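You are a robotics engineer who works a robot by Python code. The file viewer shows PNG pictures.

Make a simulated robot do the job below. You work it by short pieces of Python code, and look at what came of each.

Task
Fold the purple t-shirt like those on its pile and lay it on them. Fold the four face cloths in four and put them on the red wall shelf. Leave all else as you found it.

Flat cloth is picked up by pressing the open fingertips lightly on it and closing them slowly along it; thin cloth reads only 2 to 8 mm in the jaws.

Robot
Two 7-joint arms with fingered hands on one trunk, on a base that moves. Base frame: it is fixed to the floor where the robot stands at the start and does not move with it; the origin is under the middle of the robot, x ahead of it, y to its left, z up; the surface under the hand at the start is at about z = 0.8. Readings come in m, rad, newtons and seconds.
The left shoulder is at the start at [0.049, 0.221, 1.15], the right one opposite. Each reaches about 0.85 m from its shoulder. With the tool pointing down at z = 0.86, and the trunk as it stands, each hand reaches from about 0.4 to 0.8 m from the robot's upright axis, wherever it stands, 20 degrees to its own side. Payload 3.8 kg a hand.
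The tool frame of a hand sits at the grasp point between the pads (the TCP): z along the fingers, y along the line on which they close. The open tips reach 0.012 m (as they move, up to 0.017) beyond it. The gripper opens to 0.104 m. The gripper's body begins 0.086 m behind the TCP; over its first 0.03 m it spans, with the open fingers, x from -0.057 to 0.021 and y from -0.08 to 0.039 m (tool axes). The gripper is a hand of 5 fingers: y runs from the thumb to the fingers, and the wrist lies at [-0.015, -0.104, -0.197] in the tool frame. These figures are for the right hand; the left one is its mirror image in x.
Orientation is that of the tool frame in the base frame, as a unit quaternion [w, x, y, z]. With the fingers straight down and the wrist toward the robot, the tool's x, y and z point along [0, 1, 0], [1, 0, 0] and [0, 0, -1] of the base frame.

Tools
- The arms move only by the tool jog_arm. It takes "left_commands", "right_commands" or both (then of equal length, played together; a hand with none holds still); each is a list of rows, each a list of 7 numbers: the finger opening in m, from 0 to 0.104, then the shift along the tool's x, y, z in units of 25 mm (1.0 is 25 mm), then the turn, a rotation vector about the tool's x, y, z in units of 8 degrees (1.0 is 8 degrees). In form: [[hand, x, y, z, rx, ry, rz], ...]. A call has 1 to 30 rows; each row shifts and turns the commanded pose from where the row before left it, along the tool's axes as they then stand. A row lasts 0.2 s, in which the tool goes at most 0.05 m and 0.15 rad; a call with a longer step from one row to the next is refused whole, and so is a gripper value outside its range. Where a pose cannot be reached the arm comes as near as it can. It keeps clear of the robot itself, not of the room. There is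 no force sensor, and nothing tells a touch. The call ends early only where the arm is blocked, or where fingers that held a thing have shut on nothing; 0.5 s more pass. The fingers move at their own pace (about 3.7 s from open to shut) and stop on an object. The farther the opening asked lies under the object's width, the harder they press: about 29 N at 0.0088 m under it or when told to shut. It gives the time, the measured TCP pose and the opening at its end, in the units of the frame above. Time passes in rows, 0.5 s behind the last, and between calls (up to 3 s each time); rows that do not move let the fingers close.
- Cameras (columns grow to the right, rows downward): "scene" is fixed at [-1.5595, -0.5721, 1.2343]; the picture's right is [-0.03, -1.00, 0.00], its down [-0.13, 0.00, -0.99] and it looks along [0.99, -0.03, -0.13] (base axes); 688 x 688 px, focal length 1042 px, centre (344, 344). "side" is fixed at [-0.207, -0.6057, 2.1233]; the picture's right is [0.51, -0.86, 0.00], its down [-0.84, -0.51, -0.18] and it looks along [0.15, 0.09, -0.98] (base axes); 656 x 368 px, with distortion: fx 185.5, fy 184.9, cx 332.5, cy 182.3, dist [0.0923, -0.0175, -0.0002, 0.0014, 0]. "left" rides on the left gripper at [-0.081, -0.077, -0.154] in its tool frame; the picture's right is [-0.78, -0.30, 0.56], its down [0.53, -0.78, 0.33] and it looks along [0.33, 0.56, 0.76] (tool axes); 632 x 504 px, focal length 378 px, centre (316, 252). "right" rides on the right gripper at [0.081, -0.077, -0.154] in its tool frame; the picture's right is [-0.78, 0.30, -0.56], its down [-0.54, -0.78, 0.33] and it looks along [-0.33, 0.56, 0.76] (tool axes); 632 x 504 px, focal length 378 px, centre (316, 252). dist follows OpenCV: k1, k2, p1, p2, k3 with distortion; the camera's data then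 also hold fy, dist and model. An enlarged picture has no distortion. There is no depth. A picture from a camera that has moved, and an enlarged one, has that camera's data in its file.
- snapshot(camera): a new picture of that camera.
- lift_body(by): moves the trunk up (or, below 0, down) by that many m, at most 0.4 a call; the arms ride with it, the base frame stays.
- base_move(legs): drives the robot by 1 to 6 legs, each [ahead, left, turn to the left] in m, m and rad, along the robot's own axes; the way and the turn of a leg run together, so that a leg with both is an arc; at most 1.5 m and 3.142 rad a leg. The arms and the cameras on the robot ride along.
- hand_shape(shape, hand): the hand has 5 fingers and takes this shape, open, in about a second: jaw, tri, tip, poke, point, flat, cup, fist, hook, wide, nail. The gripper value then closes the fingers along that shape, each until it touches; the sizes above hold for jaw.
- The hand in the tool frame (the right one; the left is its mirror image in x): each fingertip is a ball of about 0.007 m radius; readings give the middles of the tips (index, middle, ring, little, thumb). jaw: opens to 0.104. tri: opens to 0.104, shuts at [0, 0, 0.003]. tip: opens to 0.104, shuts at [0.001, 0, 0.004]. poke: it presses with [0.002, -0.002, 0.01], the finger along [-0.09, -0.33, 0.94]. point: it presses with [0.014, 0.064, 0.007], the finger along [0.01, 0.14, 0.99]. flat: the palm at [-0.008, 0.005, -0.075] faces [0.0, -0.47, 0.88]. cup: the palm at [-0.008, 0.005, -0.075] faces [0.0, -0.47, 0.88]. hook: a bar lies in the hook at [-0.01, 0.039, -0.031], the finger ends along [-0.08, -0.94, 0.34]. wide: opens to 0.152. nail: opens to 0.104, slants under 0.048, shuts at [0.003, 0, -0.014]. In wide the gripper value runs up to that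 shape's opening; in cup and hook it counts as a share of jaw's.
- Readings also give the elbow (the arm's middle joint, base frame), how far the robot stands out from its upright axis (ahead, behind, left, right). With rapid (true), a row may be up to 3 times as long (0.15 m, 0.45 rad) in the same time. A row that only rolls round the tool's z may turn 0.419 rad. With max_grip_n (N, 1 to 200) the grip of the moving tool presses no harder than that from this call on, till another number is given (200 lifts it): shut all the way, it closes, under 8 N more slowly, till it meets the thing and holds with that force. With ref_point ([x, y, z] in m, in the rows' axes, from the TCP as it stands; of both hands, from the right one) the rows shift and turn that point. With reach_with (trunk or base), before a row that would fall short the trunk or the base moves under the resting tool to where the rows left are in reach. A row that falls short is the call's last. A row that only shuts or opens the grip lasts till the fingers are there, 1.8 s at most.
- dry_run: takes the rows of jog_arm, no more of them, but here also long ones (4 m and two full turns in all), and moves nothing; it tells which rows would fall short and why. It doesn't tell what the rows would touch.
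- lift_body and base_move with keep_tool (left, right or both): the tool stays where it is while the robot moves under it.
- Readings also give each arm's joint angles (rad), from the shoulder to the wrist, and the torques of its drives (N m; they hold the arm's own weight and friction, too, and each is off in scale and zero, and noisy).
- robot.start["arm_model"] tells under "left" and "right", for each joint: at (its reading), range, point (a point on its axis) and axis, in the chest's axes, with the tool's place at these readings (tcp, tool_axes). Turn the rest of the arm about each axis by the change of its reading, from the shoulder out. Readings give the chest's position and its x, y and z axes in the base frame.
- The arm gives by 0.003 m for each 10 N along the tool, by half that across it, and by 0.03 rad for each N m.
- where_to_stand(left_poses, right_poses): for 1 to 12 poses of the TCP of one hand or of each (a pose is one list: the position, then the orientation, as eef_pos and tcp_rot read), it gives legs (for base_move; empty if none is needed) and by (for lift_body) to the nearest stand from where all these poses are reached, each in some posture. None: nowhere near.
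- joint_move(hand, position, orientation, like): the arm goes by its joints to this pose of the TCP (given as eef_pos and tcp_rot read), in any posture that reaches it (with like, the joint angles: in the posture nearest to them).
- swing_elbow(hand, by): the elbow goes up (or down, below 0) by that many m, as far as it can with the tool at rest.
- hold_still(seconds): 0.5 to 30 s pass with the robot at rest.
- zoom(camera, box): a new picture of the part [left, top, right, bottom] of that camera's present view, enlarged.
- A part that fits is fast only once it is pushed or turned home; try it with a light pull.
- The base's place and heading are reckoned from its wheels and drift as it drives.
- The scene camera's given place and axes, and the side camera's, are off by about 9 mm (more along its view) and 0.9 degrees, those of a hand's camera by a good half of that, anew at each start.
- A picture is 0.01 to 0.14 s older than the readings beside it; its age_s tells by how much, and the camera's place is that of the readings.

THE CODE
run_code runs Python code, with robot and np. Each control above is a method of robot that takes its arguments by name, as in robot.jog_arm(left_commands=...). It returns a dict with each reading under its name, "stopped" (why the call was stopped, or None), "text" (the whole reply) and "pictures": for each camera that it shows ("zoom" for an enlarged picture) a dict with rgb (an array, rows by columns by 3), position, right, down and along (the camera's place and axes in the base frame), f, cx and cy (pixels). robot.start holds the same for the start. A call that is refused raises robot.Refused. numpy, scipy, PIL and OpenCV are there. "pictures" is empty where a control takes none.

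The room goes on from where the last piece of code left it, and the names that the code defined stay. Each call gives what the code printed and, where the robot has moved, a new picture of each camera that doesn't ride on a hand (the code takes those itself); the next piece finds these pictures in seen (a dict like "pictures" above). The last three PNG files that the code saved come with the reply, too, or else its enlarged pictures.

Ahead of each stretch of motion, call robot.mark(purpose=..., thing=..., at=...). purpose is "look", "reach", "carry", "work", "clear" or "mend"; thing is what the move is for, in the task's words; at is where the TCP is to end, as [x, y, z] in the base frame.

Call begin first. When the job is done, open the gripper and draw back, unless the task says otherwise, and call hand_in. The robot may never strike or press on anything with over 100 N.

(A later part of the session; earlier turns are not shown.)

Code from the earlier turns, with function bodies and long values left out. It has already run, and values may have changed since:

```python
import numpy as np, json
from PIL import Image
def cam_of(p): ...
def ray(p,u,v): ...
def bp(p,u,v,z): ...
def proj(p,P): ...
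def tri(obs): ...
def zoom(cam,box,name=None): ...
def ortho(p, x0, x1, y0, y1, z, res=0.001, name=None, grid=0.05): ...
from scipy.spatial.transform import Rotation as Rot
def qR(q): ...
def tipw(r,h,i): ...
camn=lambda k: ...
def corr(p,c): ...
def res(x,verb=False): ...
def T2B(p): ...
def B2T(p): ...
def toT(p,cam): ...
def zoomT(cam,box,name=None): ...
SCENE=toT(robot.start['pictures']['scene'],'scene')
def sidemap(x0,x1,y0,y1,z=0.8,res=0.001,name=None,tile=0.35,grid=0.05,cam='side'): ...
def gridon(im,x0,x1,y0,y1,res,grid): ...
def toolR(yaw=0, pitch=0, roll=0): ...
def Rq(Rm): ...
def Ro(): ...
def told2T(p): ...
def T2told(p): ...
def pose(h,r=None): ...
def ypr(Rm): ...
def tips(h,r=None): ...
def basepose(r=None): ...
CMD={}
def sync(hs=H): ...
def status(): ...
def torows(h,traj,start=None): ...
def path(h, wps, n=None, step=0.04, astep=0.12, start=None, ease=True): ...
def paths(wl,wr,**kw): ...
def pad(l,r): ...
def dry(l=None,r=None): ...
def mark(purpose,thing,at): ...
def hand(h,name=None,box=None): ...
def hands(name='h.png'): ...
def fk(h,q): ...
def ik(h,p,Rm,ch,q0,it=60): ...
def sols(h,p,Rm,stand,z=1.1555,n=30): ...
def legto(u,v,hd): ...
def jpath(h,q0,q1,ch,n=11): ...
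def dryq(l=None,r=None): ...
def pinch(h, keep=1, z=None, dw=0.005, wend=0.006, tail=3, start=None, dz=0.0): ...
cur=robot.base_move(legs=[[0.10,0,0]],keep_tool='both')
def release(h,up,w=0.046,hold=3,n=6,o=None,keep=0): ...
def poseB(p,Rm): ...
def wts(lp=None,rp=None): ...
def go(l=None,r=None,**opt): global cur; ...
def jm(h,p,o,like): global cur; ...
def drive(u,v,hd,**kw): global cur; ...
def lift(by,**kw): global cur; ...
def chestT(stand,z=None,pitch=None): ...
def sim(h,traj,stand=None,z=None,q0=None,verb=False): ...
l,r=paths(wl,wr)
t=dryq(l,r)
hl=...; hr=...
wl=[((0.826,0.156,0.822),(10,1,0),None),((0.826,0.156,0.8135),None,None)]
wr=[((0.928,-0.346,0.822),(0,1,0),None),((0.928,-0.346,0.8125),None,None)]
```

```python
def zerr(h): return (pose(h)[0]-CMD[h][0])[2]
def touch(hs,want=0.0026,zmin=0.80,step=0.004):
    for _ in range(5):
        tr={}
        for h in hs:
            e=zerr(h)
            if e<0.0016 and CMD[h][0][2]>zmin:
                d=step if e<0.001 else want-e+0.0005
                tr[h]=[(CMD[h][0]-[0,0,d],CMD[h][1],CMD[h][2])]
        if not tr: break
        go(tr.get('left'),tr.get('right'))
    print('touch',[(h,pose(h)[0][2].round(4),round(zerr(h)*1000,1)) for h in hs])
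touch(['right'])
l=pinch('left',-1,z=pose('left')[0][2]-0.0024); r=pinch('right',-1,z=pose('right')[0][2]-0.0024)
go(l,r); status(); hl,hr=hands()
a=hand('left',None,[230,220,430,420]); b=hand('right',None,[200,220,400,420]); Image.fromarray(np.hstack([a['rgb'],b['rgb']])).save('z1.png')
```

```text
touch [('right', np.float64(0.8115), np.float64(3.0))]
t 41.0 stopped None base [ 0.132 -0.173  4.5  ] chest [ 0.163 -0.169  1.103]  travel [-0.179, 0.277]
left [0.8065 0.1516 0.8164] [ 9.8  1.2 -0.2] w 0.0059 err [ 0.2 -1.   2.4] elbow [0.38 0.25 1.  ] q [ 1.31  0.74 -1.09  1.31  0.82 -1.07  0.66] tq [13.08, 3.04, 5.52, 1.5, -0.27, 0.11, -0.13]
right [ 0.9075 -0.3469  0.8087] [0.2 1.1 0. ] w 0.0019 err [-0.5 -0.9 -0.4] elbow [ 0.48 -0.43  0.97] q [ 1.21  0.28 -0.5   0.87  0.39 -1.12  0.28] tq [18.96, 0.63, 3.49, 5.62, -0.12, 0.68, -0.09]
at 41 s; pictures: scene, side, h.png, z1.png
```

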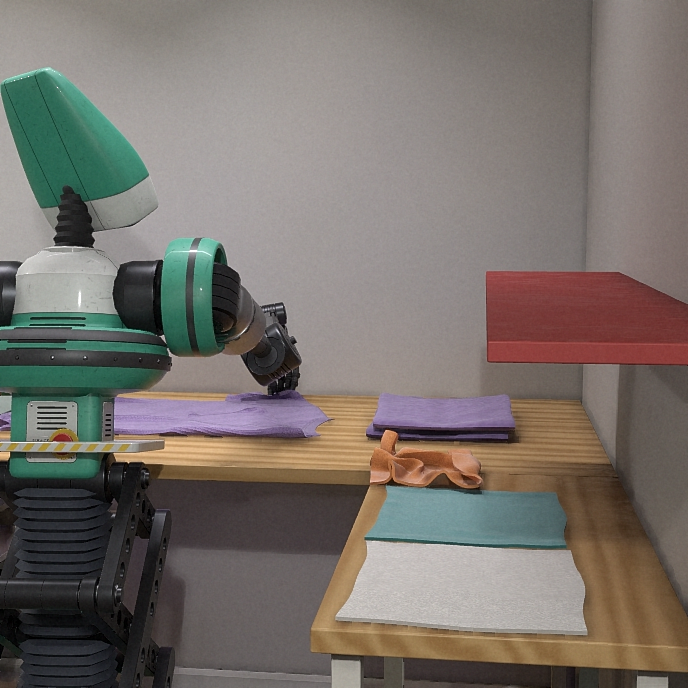

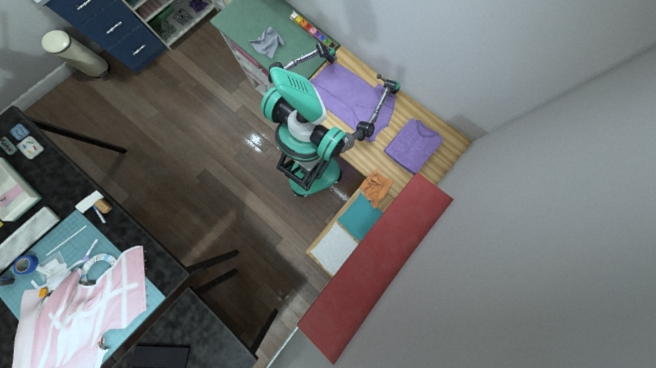

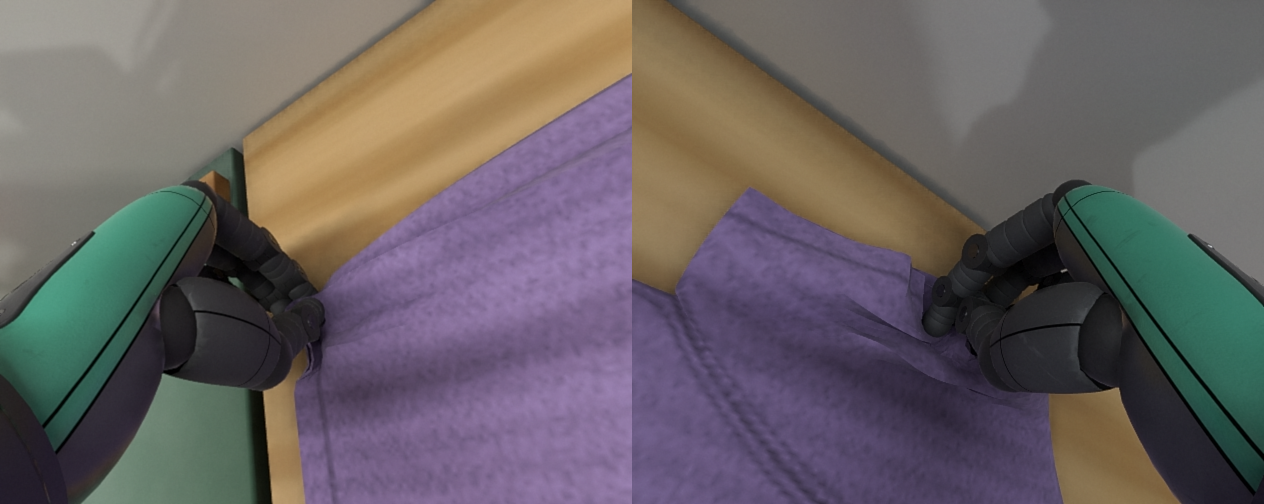

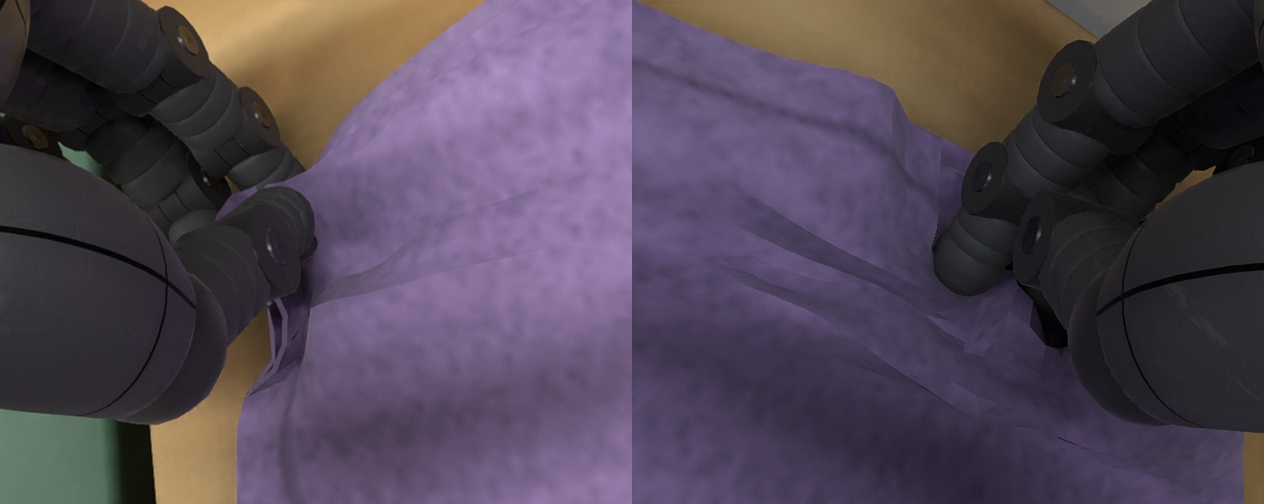

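```python
print(cur['right_fingertips'],cur['left_fingertips'])
mark('work','purple t-shirt',(0.58,-0.345,0.835))
wl=[((0.803,0.158,0.845),(8,3,0),None)]
wr=[((0.895,-0.346,0.86),(2,3,0),None)]
go(path('left',wl,n=4),path('right',wr,n=4)); status(); hl,hr=hands()
print(cur['right_fingertips'],cur['left_fingertips'])
```

```text
[[0.0087, -0.0017, 0.0007], [-0.011, 0.0043, 0.0011], [-0.0276, 0.0035, 0.0007], [-0.0432, 0.0059, -0.0118], [0.0003, 0.0142, -0.0081]] [[0.0001, 0.0151, 0.005], [0.0106, 0.006, 0.0022], [0.027, 0.0059, 0.0011], [0.043, 0.0084, -0.0124], [-0.0022, 0.0025, -0.0018]]
t 42.7 stopped None base [ 0.132 -0.173  4.5  ] chest [ 0.164 -0.169  1.103]  travel [-0.179, 0.277]
left [0.8034 0.1581 0.8452] [ 8.2  2.9 -0.1] w 0.0006 err [0.4 0.1 0.2] elbow [0.38 0.26 1.01] q [ 1.33  0.79 -1.07  1.38  0.85 -1.09  0.62] tq [15.94, 3.1, 8.02, 1.97, -0.45, 0.6, -0.07]
right [ 0.8949 -0.3465  0.8593] [2.  3.1 0.1] w 0.0 err [-0.1 -0.5 -0.7] elbow [ 0.47 -0.45  0.96] q [ 1.19  0.34 -0.47  1.08  0.42 -1.24  0.28] tq [18.96, 1.0, 4.38, 5.59, -0.11, 0.86, -0.1]
[[0.0083, -0.0008, 0.0009], [-0.0104, 0.003, 0.0018], [-0.0281, 0.0025, 0.0002], [-0.0435, 0.0045, -0.0126], [-0.0005, 0.0148, -0.0068]] [[-0.0041, 0.0157, 0.0063], [0.0108, 0.0001, 0.0], [0.0269, 0.0036, 0.0011], [0.0424, 0.005, -0.0113], [-0.0043, 0.0044, -0.001]]
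at 43 s; pictures: scene, side, h.png
```

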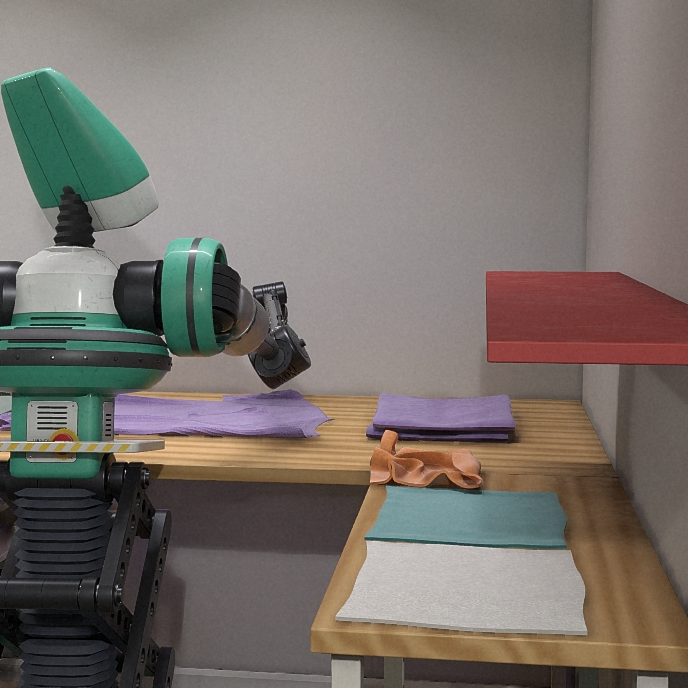

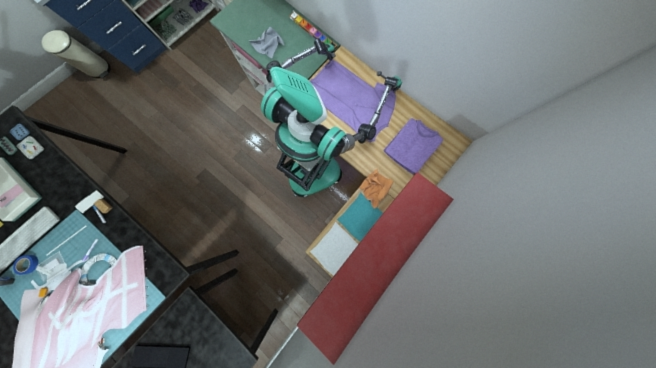

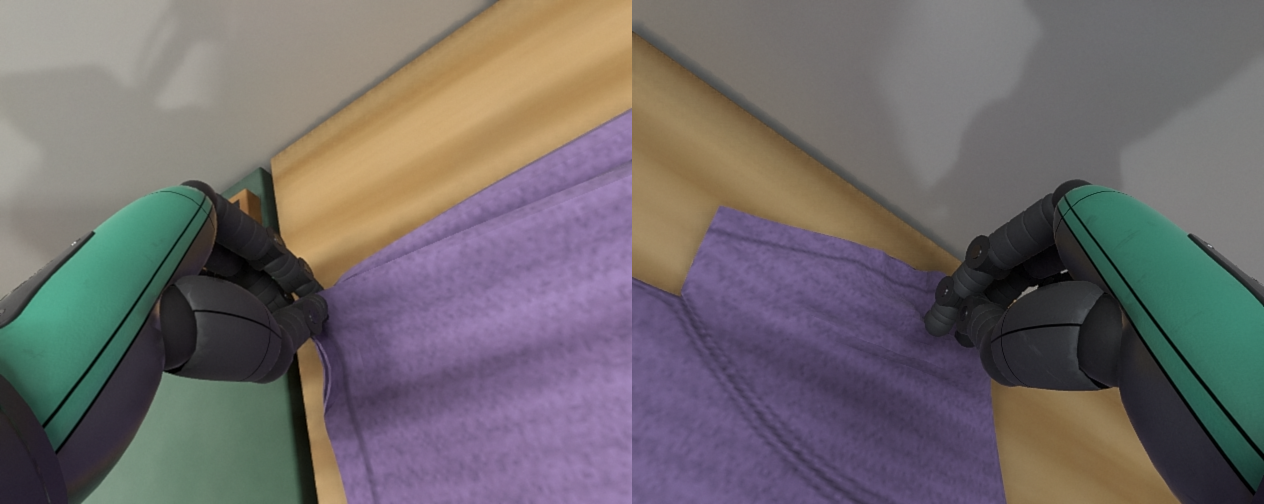

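```python
mark('mend','purple t-shirt',(0.915,-0.346,0.81))
r=path('right',[((0.915,-0.346,0.838),(0,0,0),0.05)],n=4); r+=[r[-1]]*3
go(None,r); status(); print(cur['right_fingertips'])
hr=hand('right','z1.png')
ortho(hr,0.8,1.02,-0.5,-0.18,0.80,res=0.0005,name='o1.png',grid=0.02)
```

```text
t 44.5 stopped None base [ 0.132 -0.173  4.5  ] chest [ 0.164 -0.168  1.103]  travel [-0.179, 0.277]
left [0.8035 0.1581 0.8449] [ 8.2  2.9 -0.1] w 0.0003 err [ 0.5  0.1 -0.1] elbow [0.38 0.26 1.01] q [ 1.33  0.79 -1.07  1.37  0.85 -1.09  0.62] tq [15.63, 2.56, 7.84, 1.94, -0.42, 0.62, -0.08]
right [ 0.9148 -0.3465  0.8372] [ 0.2 -0.1 -0.2] w 0.0496 err [-0.2 -0.5 -0.8] elbow [ 0.49 -0.42  0.99] q [ 1.3   0.25 -0.49  0.81  0.4  -1.17  0.25] tq [19.06, 1.52, 3.46, 6.15, -0.14, 0.75, -0.05]
[[0.0056, 0.0327, 0.0039], [-0.0119, 0.0322, 0.0041], [-0.0267, 0.0327, 0.0014], [-0.0432, 0.0347, -0.0119], [-0.0014, -0.0328, 0.0037]]
at 45 s; pictures: scene, side, z1.png, o1.png
```

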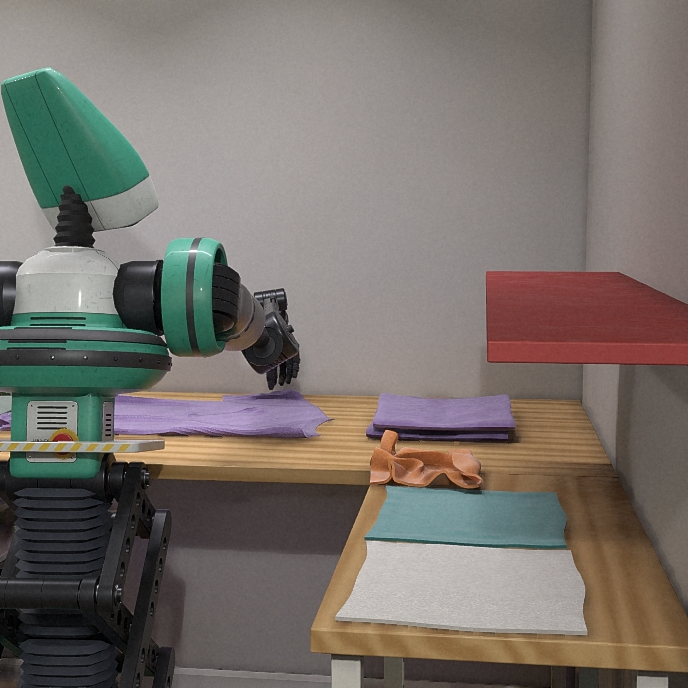

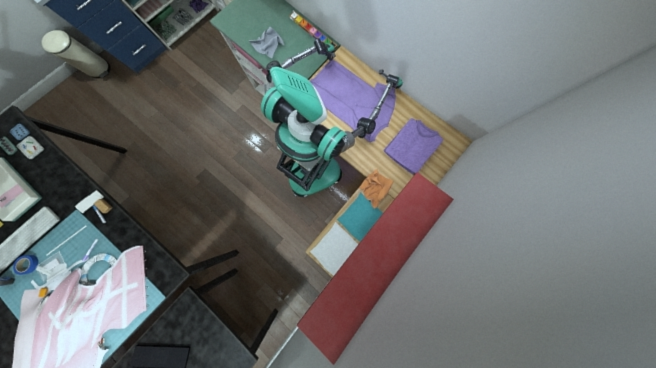

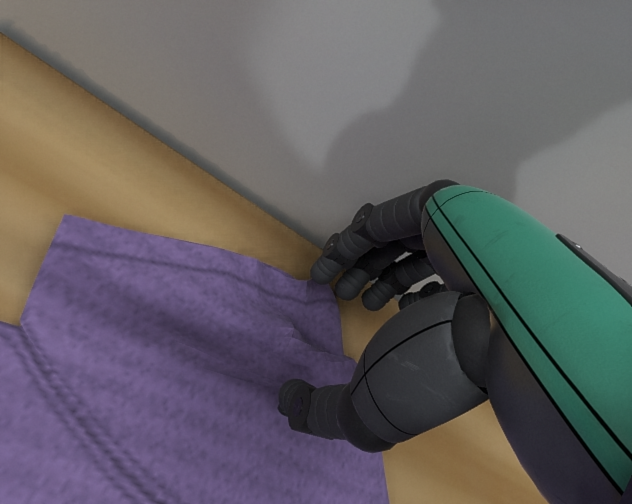

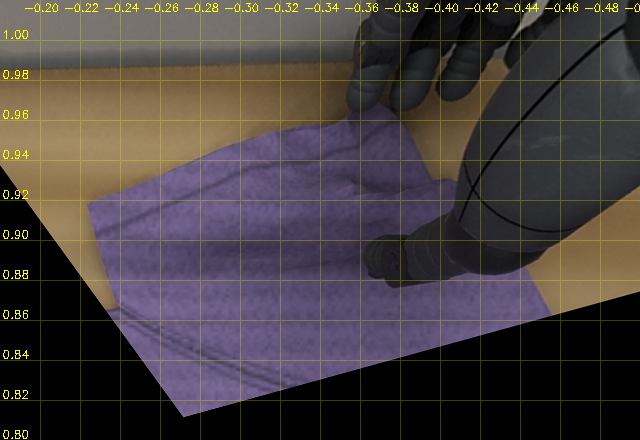

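```python
go(None,path('right',[((0.918,-0.351,0.82),(0,0,0),None),((0.918,-0.351,0.8085),None,None)],n=4))
touch(['right']); print(cur['right_fingertips'])
r=pinch('right',0,z=pose('right')[0][2]-0.0024,dw=0.0045)
go(None,r); status(); print(cur['right_fingertips'])
b=hand('right','z1.png',[150,180,450,440])
```

```text
touch [('right', np.float64(0.8115), np.float64(3.0))]
[[0.0056, 0.0327, 0.0039], [-0.0119, 0.0322, 0.0041], [-0.0267, 0.0327, 0.0014], [-0.0432, 0.0347, -0.0119], [-0.0014, -0.0328, 0.0037]]
t 49.1 stopped None base [ 0.132 -0.173  4.5  ] chest [ 0.163 -0.168  1.103]  travel [-0.179, 0.277]
left [0.803  0.1584 0.8449] [ 8.2  2.9 -0.1] w 0.0003 err [-0.   0.4 -0.1] elbow [0.38 0.26 1.01] q [ 1.33  0.79 -1.07  1.37  0.85 -1.09  0.62] tq [15.7, 2.51, 7.83, 2.09, -0.43, 0.66, -0.08]
right [ 0.9179 -0.3504  0.811 ] [ 0.3  0.1 -0.1] w 0.0043 err [-0.1  0.6  1.9] elbow [ 0.49 -0.42  0.98] q [ 1.28  0.24 -0.48  0.73  0.4  -1.09  0.23] tq [16.85, 1.53, 2.51, 4.18, -0.4, 0.22, -0.13]
[[0.006, 0.0091, 0.0029], [-0.0107, 0.0081, 0.0031], [-0.027, 0.0044, 0.0005], [-0.0432, 0.007, -0.0113], [-0.0003, 0.0003, -0.0011]]
at 49 s; pictures: scene, side, z1.png
```

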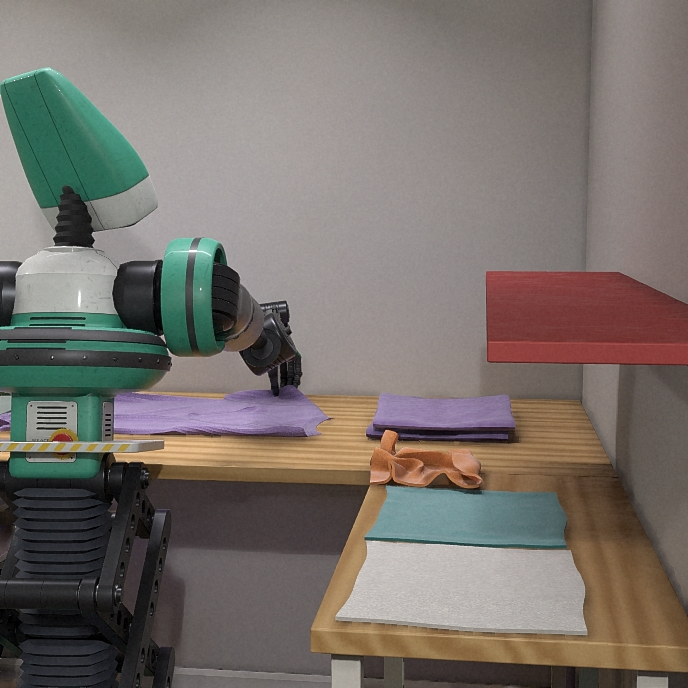

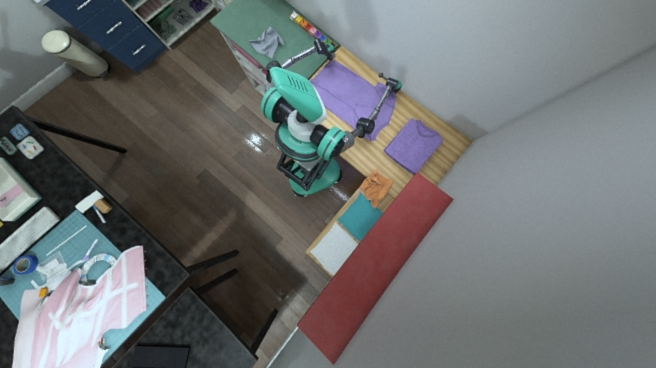

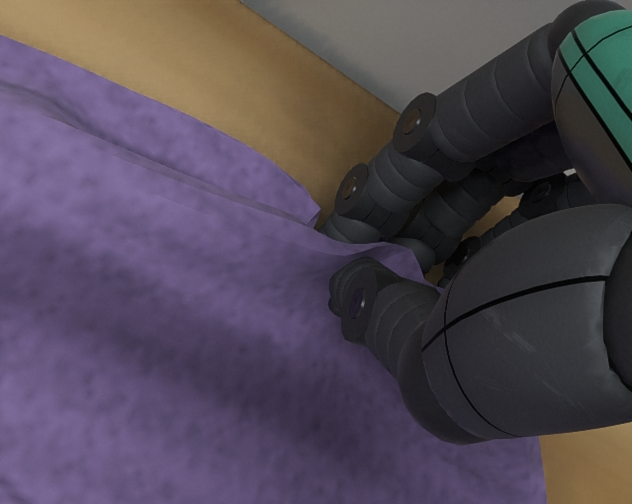

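```python
mark('work','purple t-shirt',(0.62,-0.35,0.835))
wl=[((0.79,0.163,0.865),(6,3,0),None),((0.76,0.168,0.888),(4,3,0),None)]
wr=[((0.86,-0.35,0.868),(4,2,0),None),((0.765,-0.35,0.925),(10,0,0),None)]
l,r=paths(wl,wr,step=0.03); go(l,r); status(); hl,hr=hands()
_=sidemap(0.4,1.02,-0.62,0.25,res=0.001,name='o1.png',tile=0.45)
a=zoomT('scene',[110,310,350,460],'z1.png')
```

```text
t 51.6 stopped None base [ 0.132 -0.173  4.5  ] chest [ 0.163 -0.169  1.104]  travel [-0.179, 0.277]
left [0.7604 0.1679 0.8882] [ 3.8  2.8 -0. ] w 0.0003 err [ 0.4 -0.1  0.2] elbow [0.34 0.29 1.03] q [ 1.34  0.96 -1.04  1.59  0.97 -1.15  0.58] tq [14.33, 2.72, 8.34, 1.28, -0.55, 0.63, -0.08]
right [ 0.7641 -0.3502  0.9241] [10. -0.  0.] w 0.0028 err [-0.9 -0.2 -0.9] elbow [ 0.43 -0.51  0.93] q [ 0.97  0.56 -0.35  1.75  0.62 -1.64  0.32] tq [15.29, 3.33, 5.92, 4.4, -0.18, 0.65, -0.03]
at 52 s; pictures: scene, side, h.png, o1.png, z1.png
```

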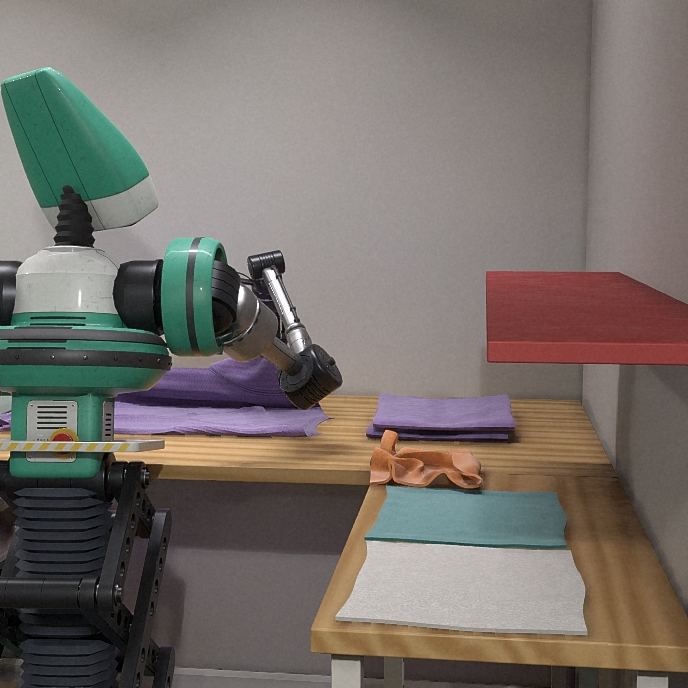

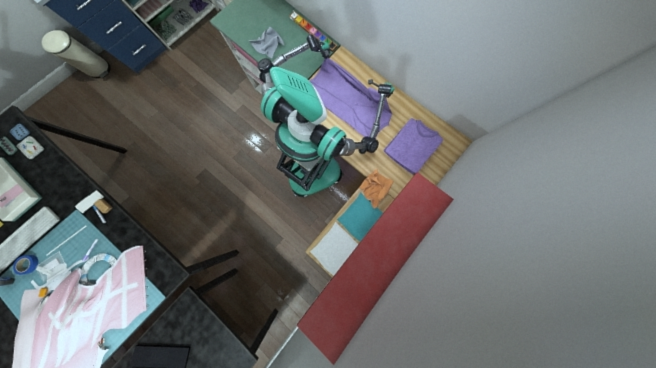

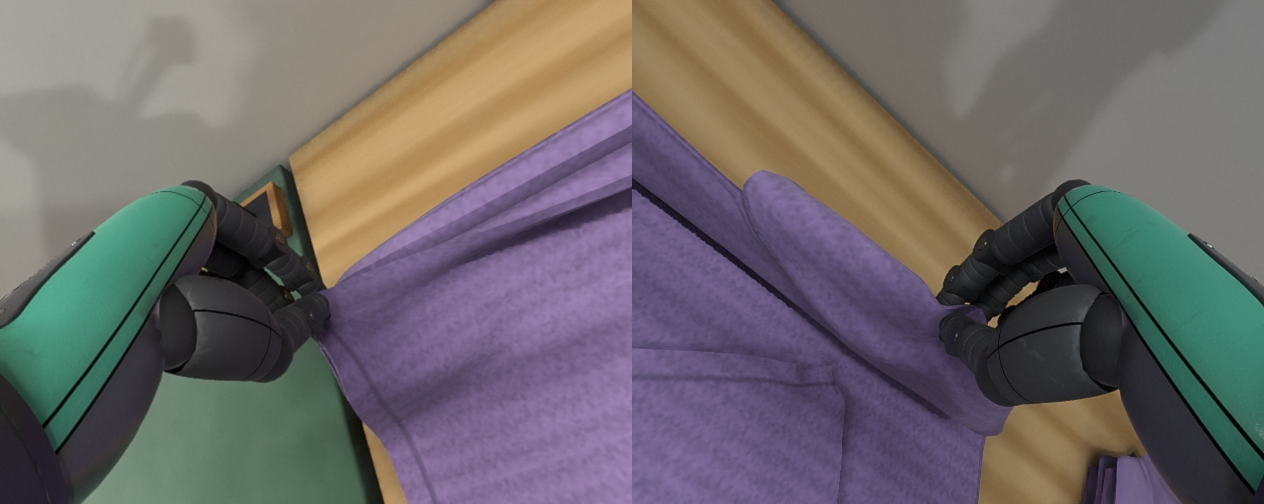

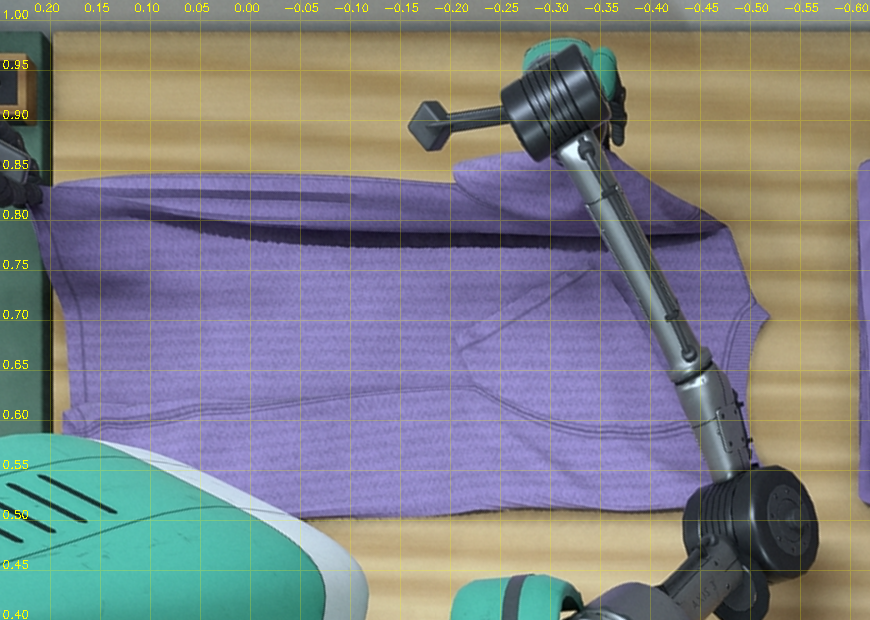

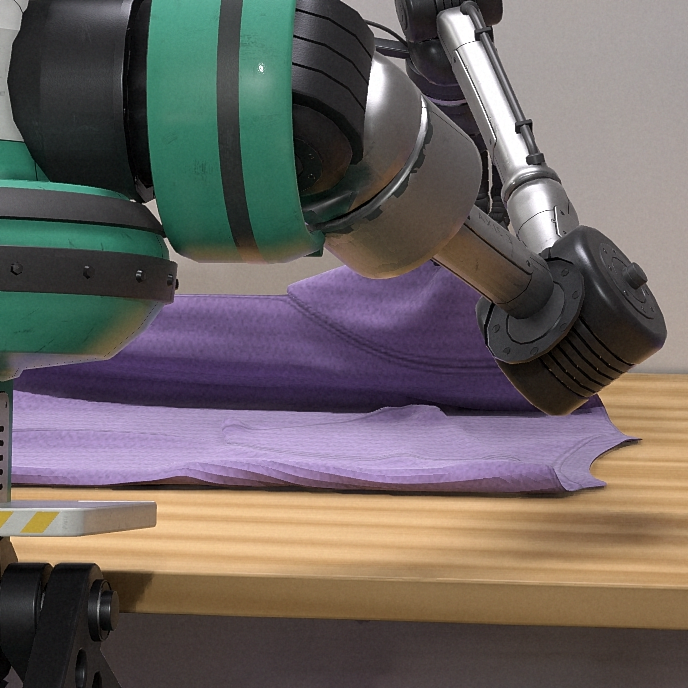

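```python
def swing(h,by):
    global cur
    cur=robot.swing_elbow(hand=h,by=by)
swing('right',0.12); status()
wl=[((0.725,0.168,0.858),(2,5,0),None),((0.695,0.168,0.828),(0,8,0),None)]
wr=[((0.71,-0.35,0.88),(12,0,0),None),((0.662,-0.35,0.833),(15,0,0),None)]
l,r=path('left',wl,n=7),path('right',wr,n=7)
b=sim('right',r); print(b['PT'][:,3].round(2),b['e'],b['dmin'])
t=dryq(l,r); print(t)
if 'every' in t and b['PT'][:,3,2].min()>0.93:
    go(l,r); status(); hl,hr=hands()
    _=sidemap(0.4,1.02,-0.62,0.25,res=0.001,name='o1.png',tile=0.45)
```

```text
t 54.3 stopped None base [ 0.132 -0.173  4.5  ] chest [ 0.163 -0.168  1.104]  travel [-0.179, 0.277]
left [0.7606 0.1677 0.8881] [ 4.   2.7 -0.1] w 0.0003 err [ 0.6 -0.3  0.1] elbow [0.34 0.29 1.03] q [ 1.34  0.96 -1.04  1.59  0.96 -1.14  0.58] tq [13.86, 2.55, 8.28, 1.12, -0.58, 0.7, -0.04]
right [ 0.7651 -0.3504  0.9247] [ 9.9 -0.2 -0.1] w 0.0028 err [ 0.1 -0.4 -0.3] elbow [ 0.42 -0.59  1.06] q [ 1.5   0.97 -1.16  1.74  1.07 -1.26  0.66] tq [13.74, 2.06, 9.11, 0.4, -0.41, 0.66, -0.09]
[[ 0.41 -0.6   1.06]
 [ 0.4  -0.61  1.05]
 [ 0.39 -0.62  1.05]
 [ 0.38 -0.63  1.05]
 [ 0.37 -0.63  1.05]
 [ 0.36 -0.64  1.05]
 [ 0.35 -0.64  1.05]] 3.4154764087571493e-06 0.35760107980732414
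every row is in reach
t 56.2 stopped None base [ 0.132 -0.173  4.5  ] chest [ 0.163 -0.168  1.104]  travel [-0.179, 0.277]
left [0.6954 0.1673 0.8288] [ 0.2  8.  -0.1] w 0.0003 err [ 0.4 -0.7  0.8] elbow [0.27 0.33 1.03] q [ 1.1   1.22 -1.05  1.9   0.83 -0.89  0.74] tq [11.17, 5.04, 7.95, 0.81, -0.39, 0.34, -0.13]
right [ 0.6617 -0.3507  0.8329] [14.9 -0.2  0. ] w 0.0028 err [-0.3 -0.7 -0.1] elbow [ 0.35 -0.64  1.04] q [ 1.25  1.24 -1.21  2.14  0.91 -1.07  0.82] tq [10.78, 3.48, 8.41, 0.77, -0.39, 0.46, -0.11]
at 57 s; pictures: scene, side, h.png, o1.png
```

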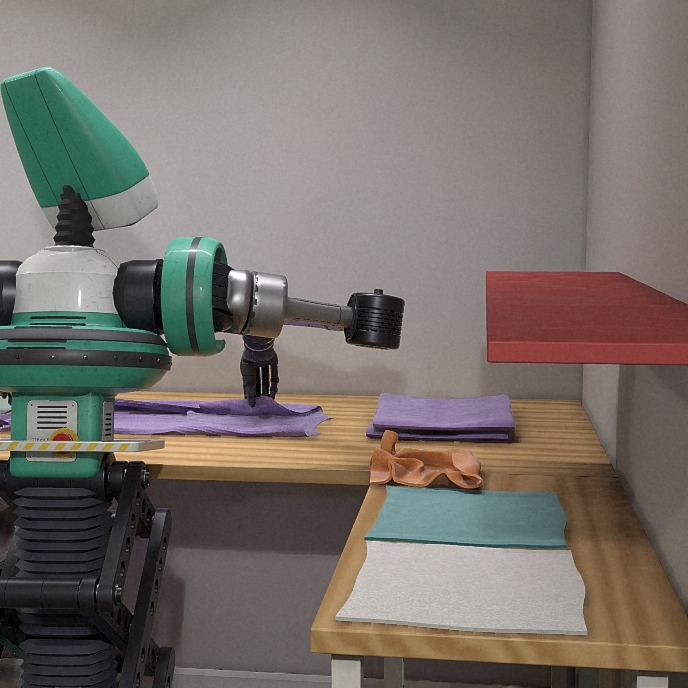

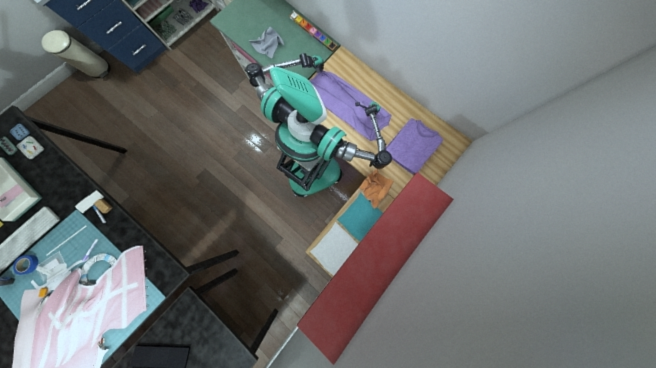

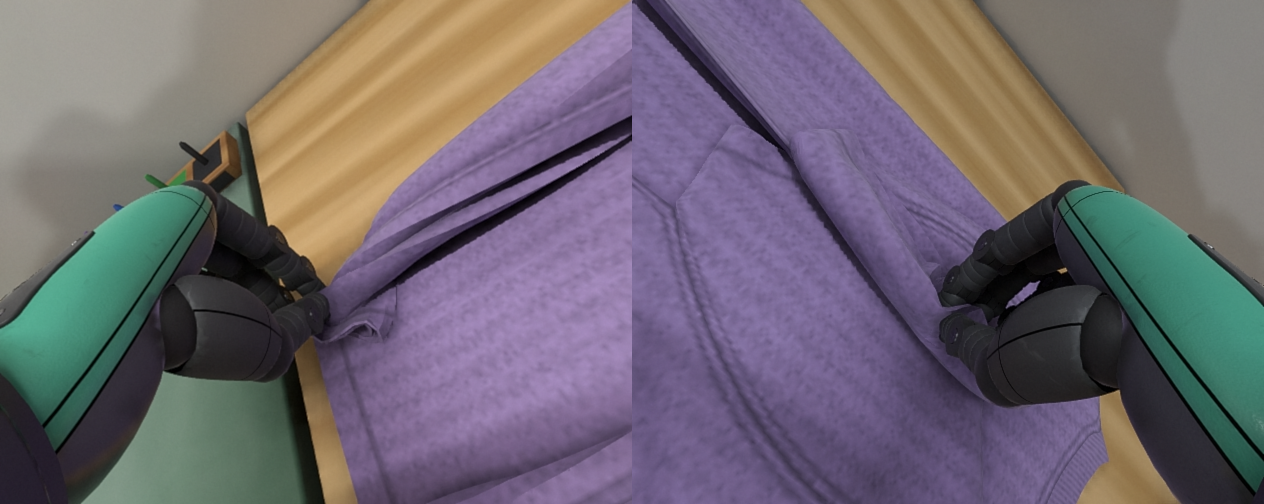

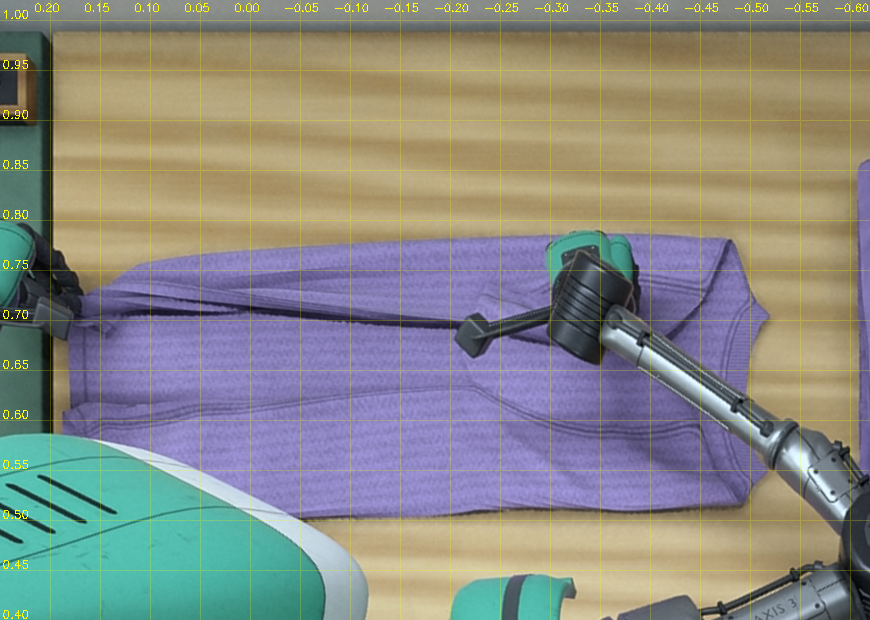

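```python
a=hand('left','z1.png',[250,150,500,400])
b=zoomT('side',[305,55,345,95],'z2.png')
```

```text
at 57 s; pictures: z1.png, z2.png
```

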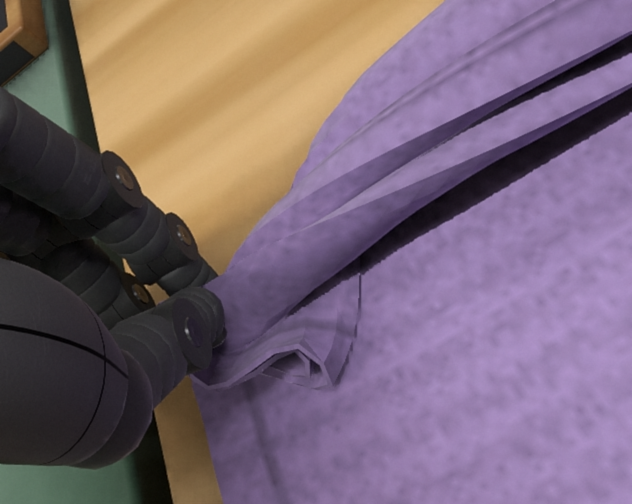

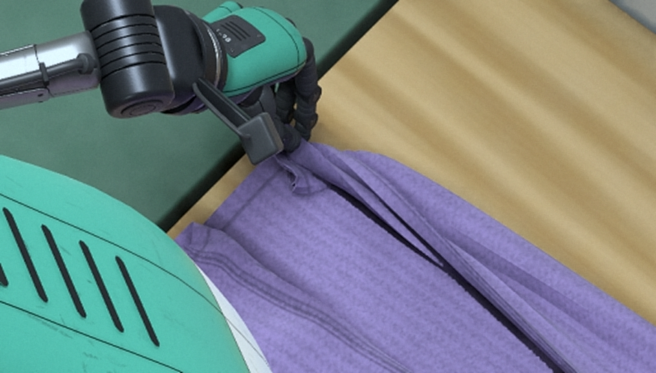

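```python
mark('mend','purple t-shirt',(0.68,0.166,0.83))
l=path('left',[((0.73,0.168,0.858),(2,5,0),None),((0.795,0.162,0.838),(4,3,0),None)],n=7)
l+=path('left',[((0.745,0.163,0.84),(2,6,0),None),((0.68,0.165,0.833),(0,10,0),None)],n=8,start=list(l[-1]))
go(l,None); status(); hl=hand('left','z1.png')
_=sidemap(0.4,1.02,-0.62,0.25,res=0.001,name='o1.png',tile=0.45)
```

```text
t 59.9 stopped None base [ 0.132 -0.173  4.5  ] chest [ 0.163 -0.168  1.103]  travel [-0.179, 0.277]
left [0.6803 0.1641 0.8337] [-0.  10.2  0.2] w 0.0003 err [ 0.3 -0.9  0.7] elbow [0.25 0.33 1.04] q [ 1.05  1.28 -1.02  1.99  0.77 -0.86  0.8 ] tq [10.32, 5.37, 8.11, 1.03, -0.46, 0.45, -0.1]
right [ 0.6618 -0.3508  0.8327] [14.9 -0.2  0. ] w 0.0028 err [-0.2 -0.8 -0.3] elbow [ 0.35 -0.64  1.04] q [ 1.25  1.24 -1.21  2.14  0.91 -1.07  0.82] tq [10.44, 3.21, 8.33, 1.12, -0.49, 0.47, -0.04]
at 60 s; pictures: scene, side, z1.png, o1.png
```

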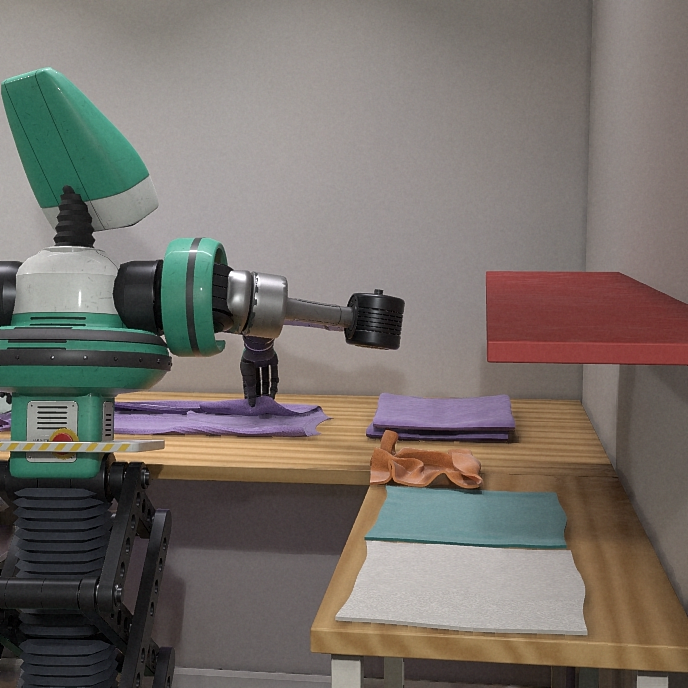

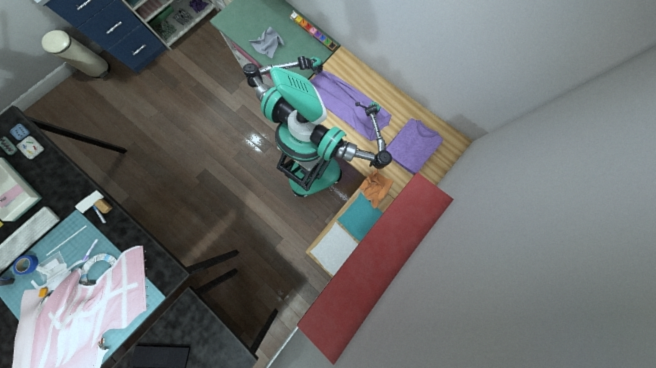

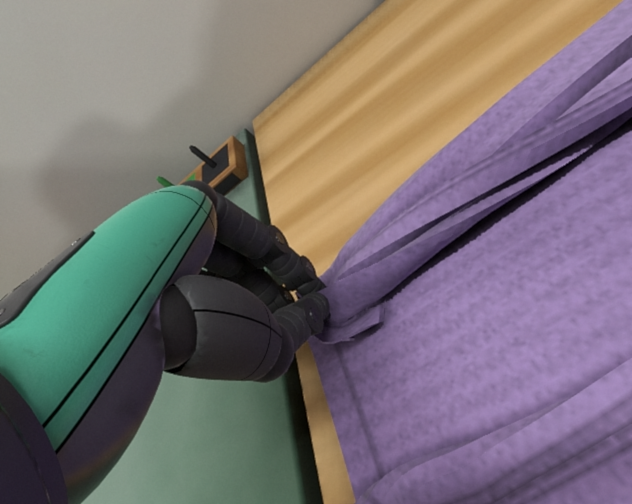

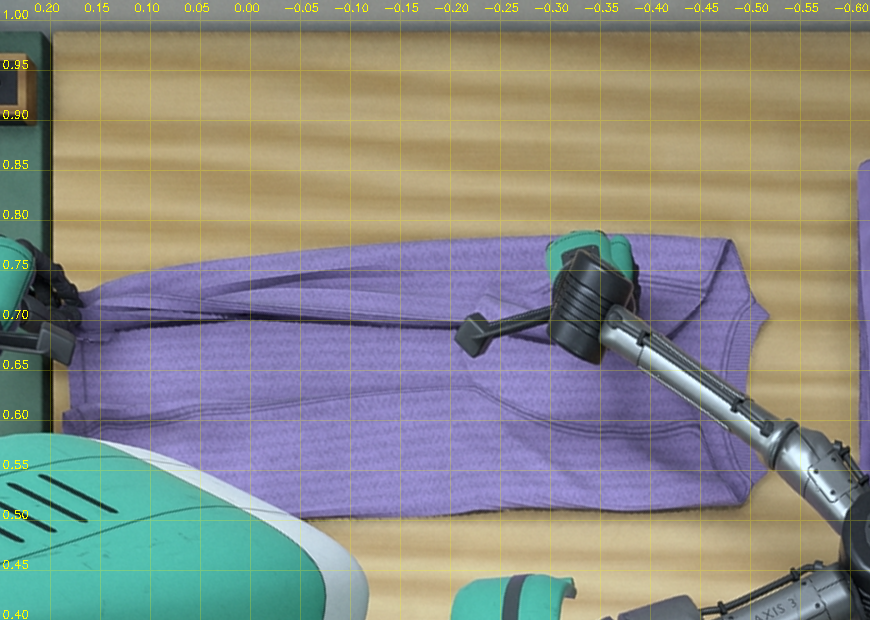

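```python
l=path('left',[((0.65,0.167,0.831),(0,10,0),None)],n=3); go(l,None)
mark('clear','purple t-shirt',(0.64,-0.35,0.92))
l=release('left',(0.63,0.17,0.92),o=(-15,5,0),keep=-1,hold=4); r=release('right',(0.635,-0.36,0.92),o=(20,0,0),keep=-1,hold=4)
t=dryq(l,r); print(t)
go(l,r); status(); hl,hr=hands()
_=sidemap(0.4,1.02,-0.62,0.25,res=0.001,name='o1.png',tile=0.45)
```

```text
every row is in reach
t 66.7 stopped None base [ 0.132 -0.173  4.5  ] chest [ 0.163 -0.168  1.102]  travel [-0.179, 0.277]
left [0.6302 0.1694 0.9207] [-15.1   5.2  -0. ] w 0.0462 err [ 0.2 -0.6  0.7] elbow [0.22 0.35 1.08] q [ 1.15  1.46 -0.88  2.07  1.35 -0.95  0.29] tq [8.31, 5.33, 7.88, -0.62, -0.23, 0.75, -0.03]
right [ 0.6347 -0.3605  0.9199] [19.7  0.2 -0. ] w 0.0465 err [-0.3 -0.5 -0.1] elbow [ 0.33 -0.66  1.08] q [ 1.42  1.36 -1.13  2.25  1.19 -1.16  0.66] tq [8.92, 2.09, 8.18, -0.68, -0.44, 0.53, -0.01]
at 67 s; pictures: scene, side, h.png, o1.png
```

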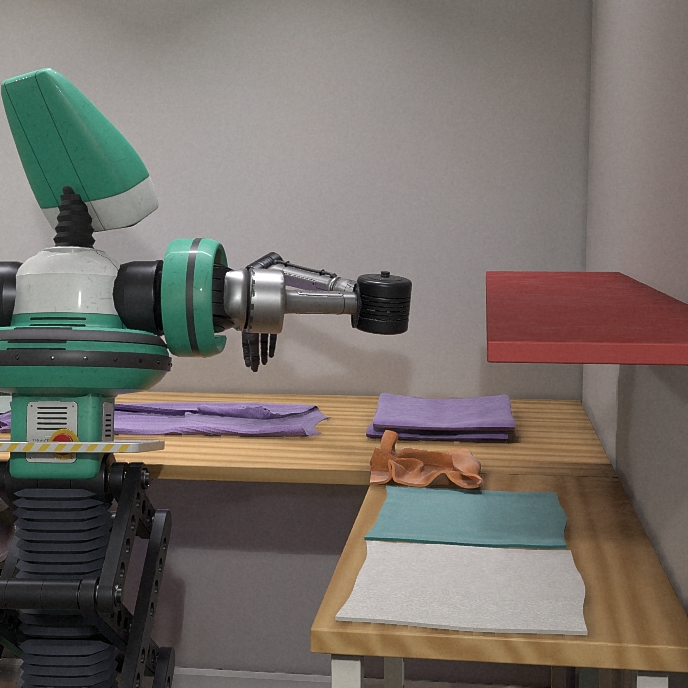

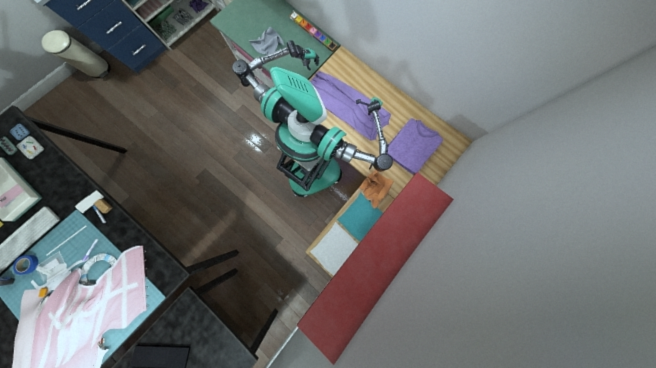

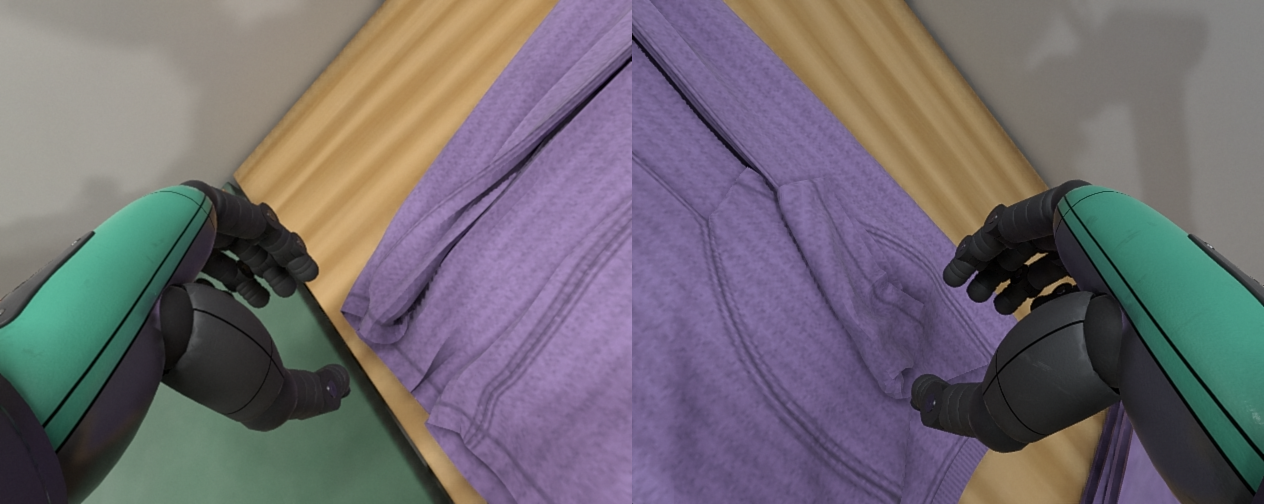

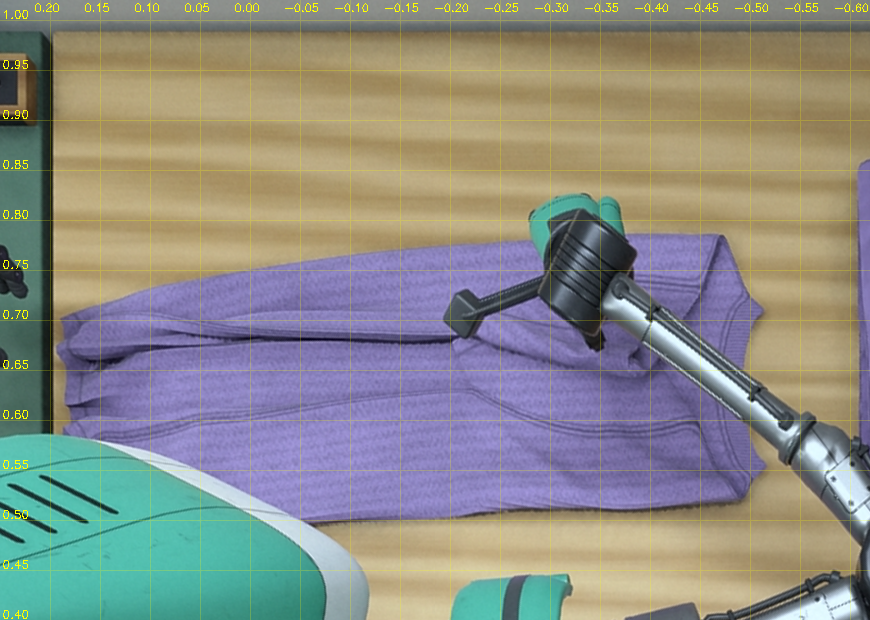

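```python
s3=zoomT('scene',[300,600,688,688],'z1.png')
SC=SCENE
for px in (332,361,384,404):
    d=ray(SC,px,675); o=SC['position']; print(px,[ (o+d*(u-o[0])/d[0]).round(3).tolist() for u in (-0.37,0.0,0.25,0.32)])
for u,z,pit in [(0.92,1.2,62),(0.88,1.2,62),(0.7,1.03,40),(0.52,0.87,20),(0.84,0.87,40)]:
    print(u,wts([((u,-0.64,z),(-25,pit,0))],[((u,-0.86,z),(-15,pit,0))]))
print('hem',wts([((0.52,0.16,0.815),(0,0,0))],[((0.68,0.16,0.815),(70,0,0))]))
pt=zoomT('side',[378,112,448,178],'z2.png')
```

```text
332 [[-0.37, -0.674, 0.735], [0.0, -0.618, 0.561], [0.25, -0.58, 0.443], [0.32, -0.57, 0.41]]
361 [[-0.37, -0.705, 0.737], [0.0, -0.661, 0.563], [0.25, -0.631, 0.446], [0.32, -0.622, 0.413]]
384 [[-0.37, -0.73, 0.738], [0.0, -0.694, 0.565], [0.25, -0.67, 0.448], [0.32, -0.663, 0.415]]
404 [[-0.37, -0.752, 0.74], [0.0, -0.723, 0.567], [0.25, -0.704, 0.45], [0.32, -0.699, 0.417]]
0.92 None
0.88 None
0.7 (array([  0.144,  -0.322, -10.512]), 0.0)
0.52 (array([  0.144,  -0.322, -10.512]), 0.0)
0.84 (array([  0.075,  -0.403, -25.523]), -0.1)
hem (array([ 0.132, -0.173, 34.523]), 0.0)
at 67 s; pictures: scene, side, z1.png, z2.png
```

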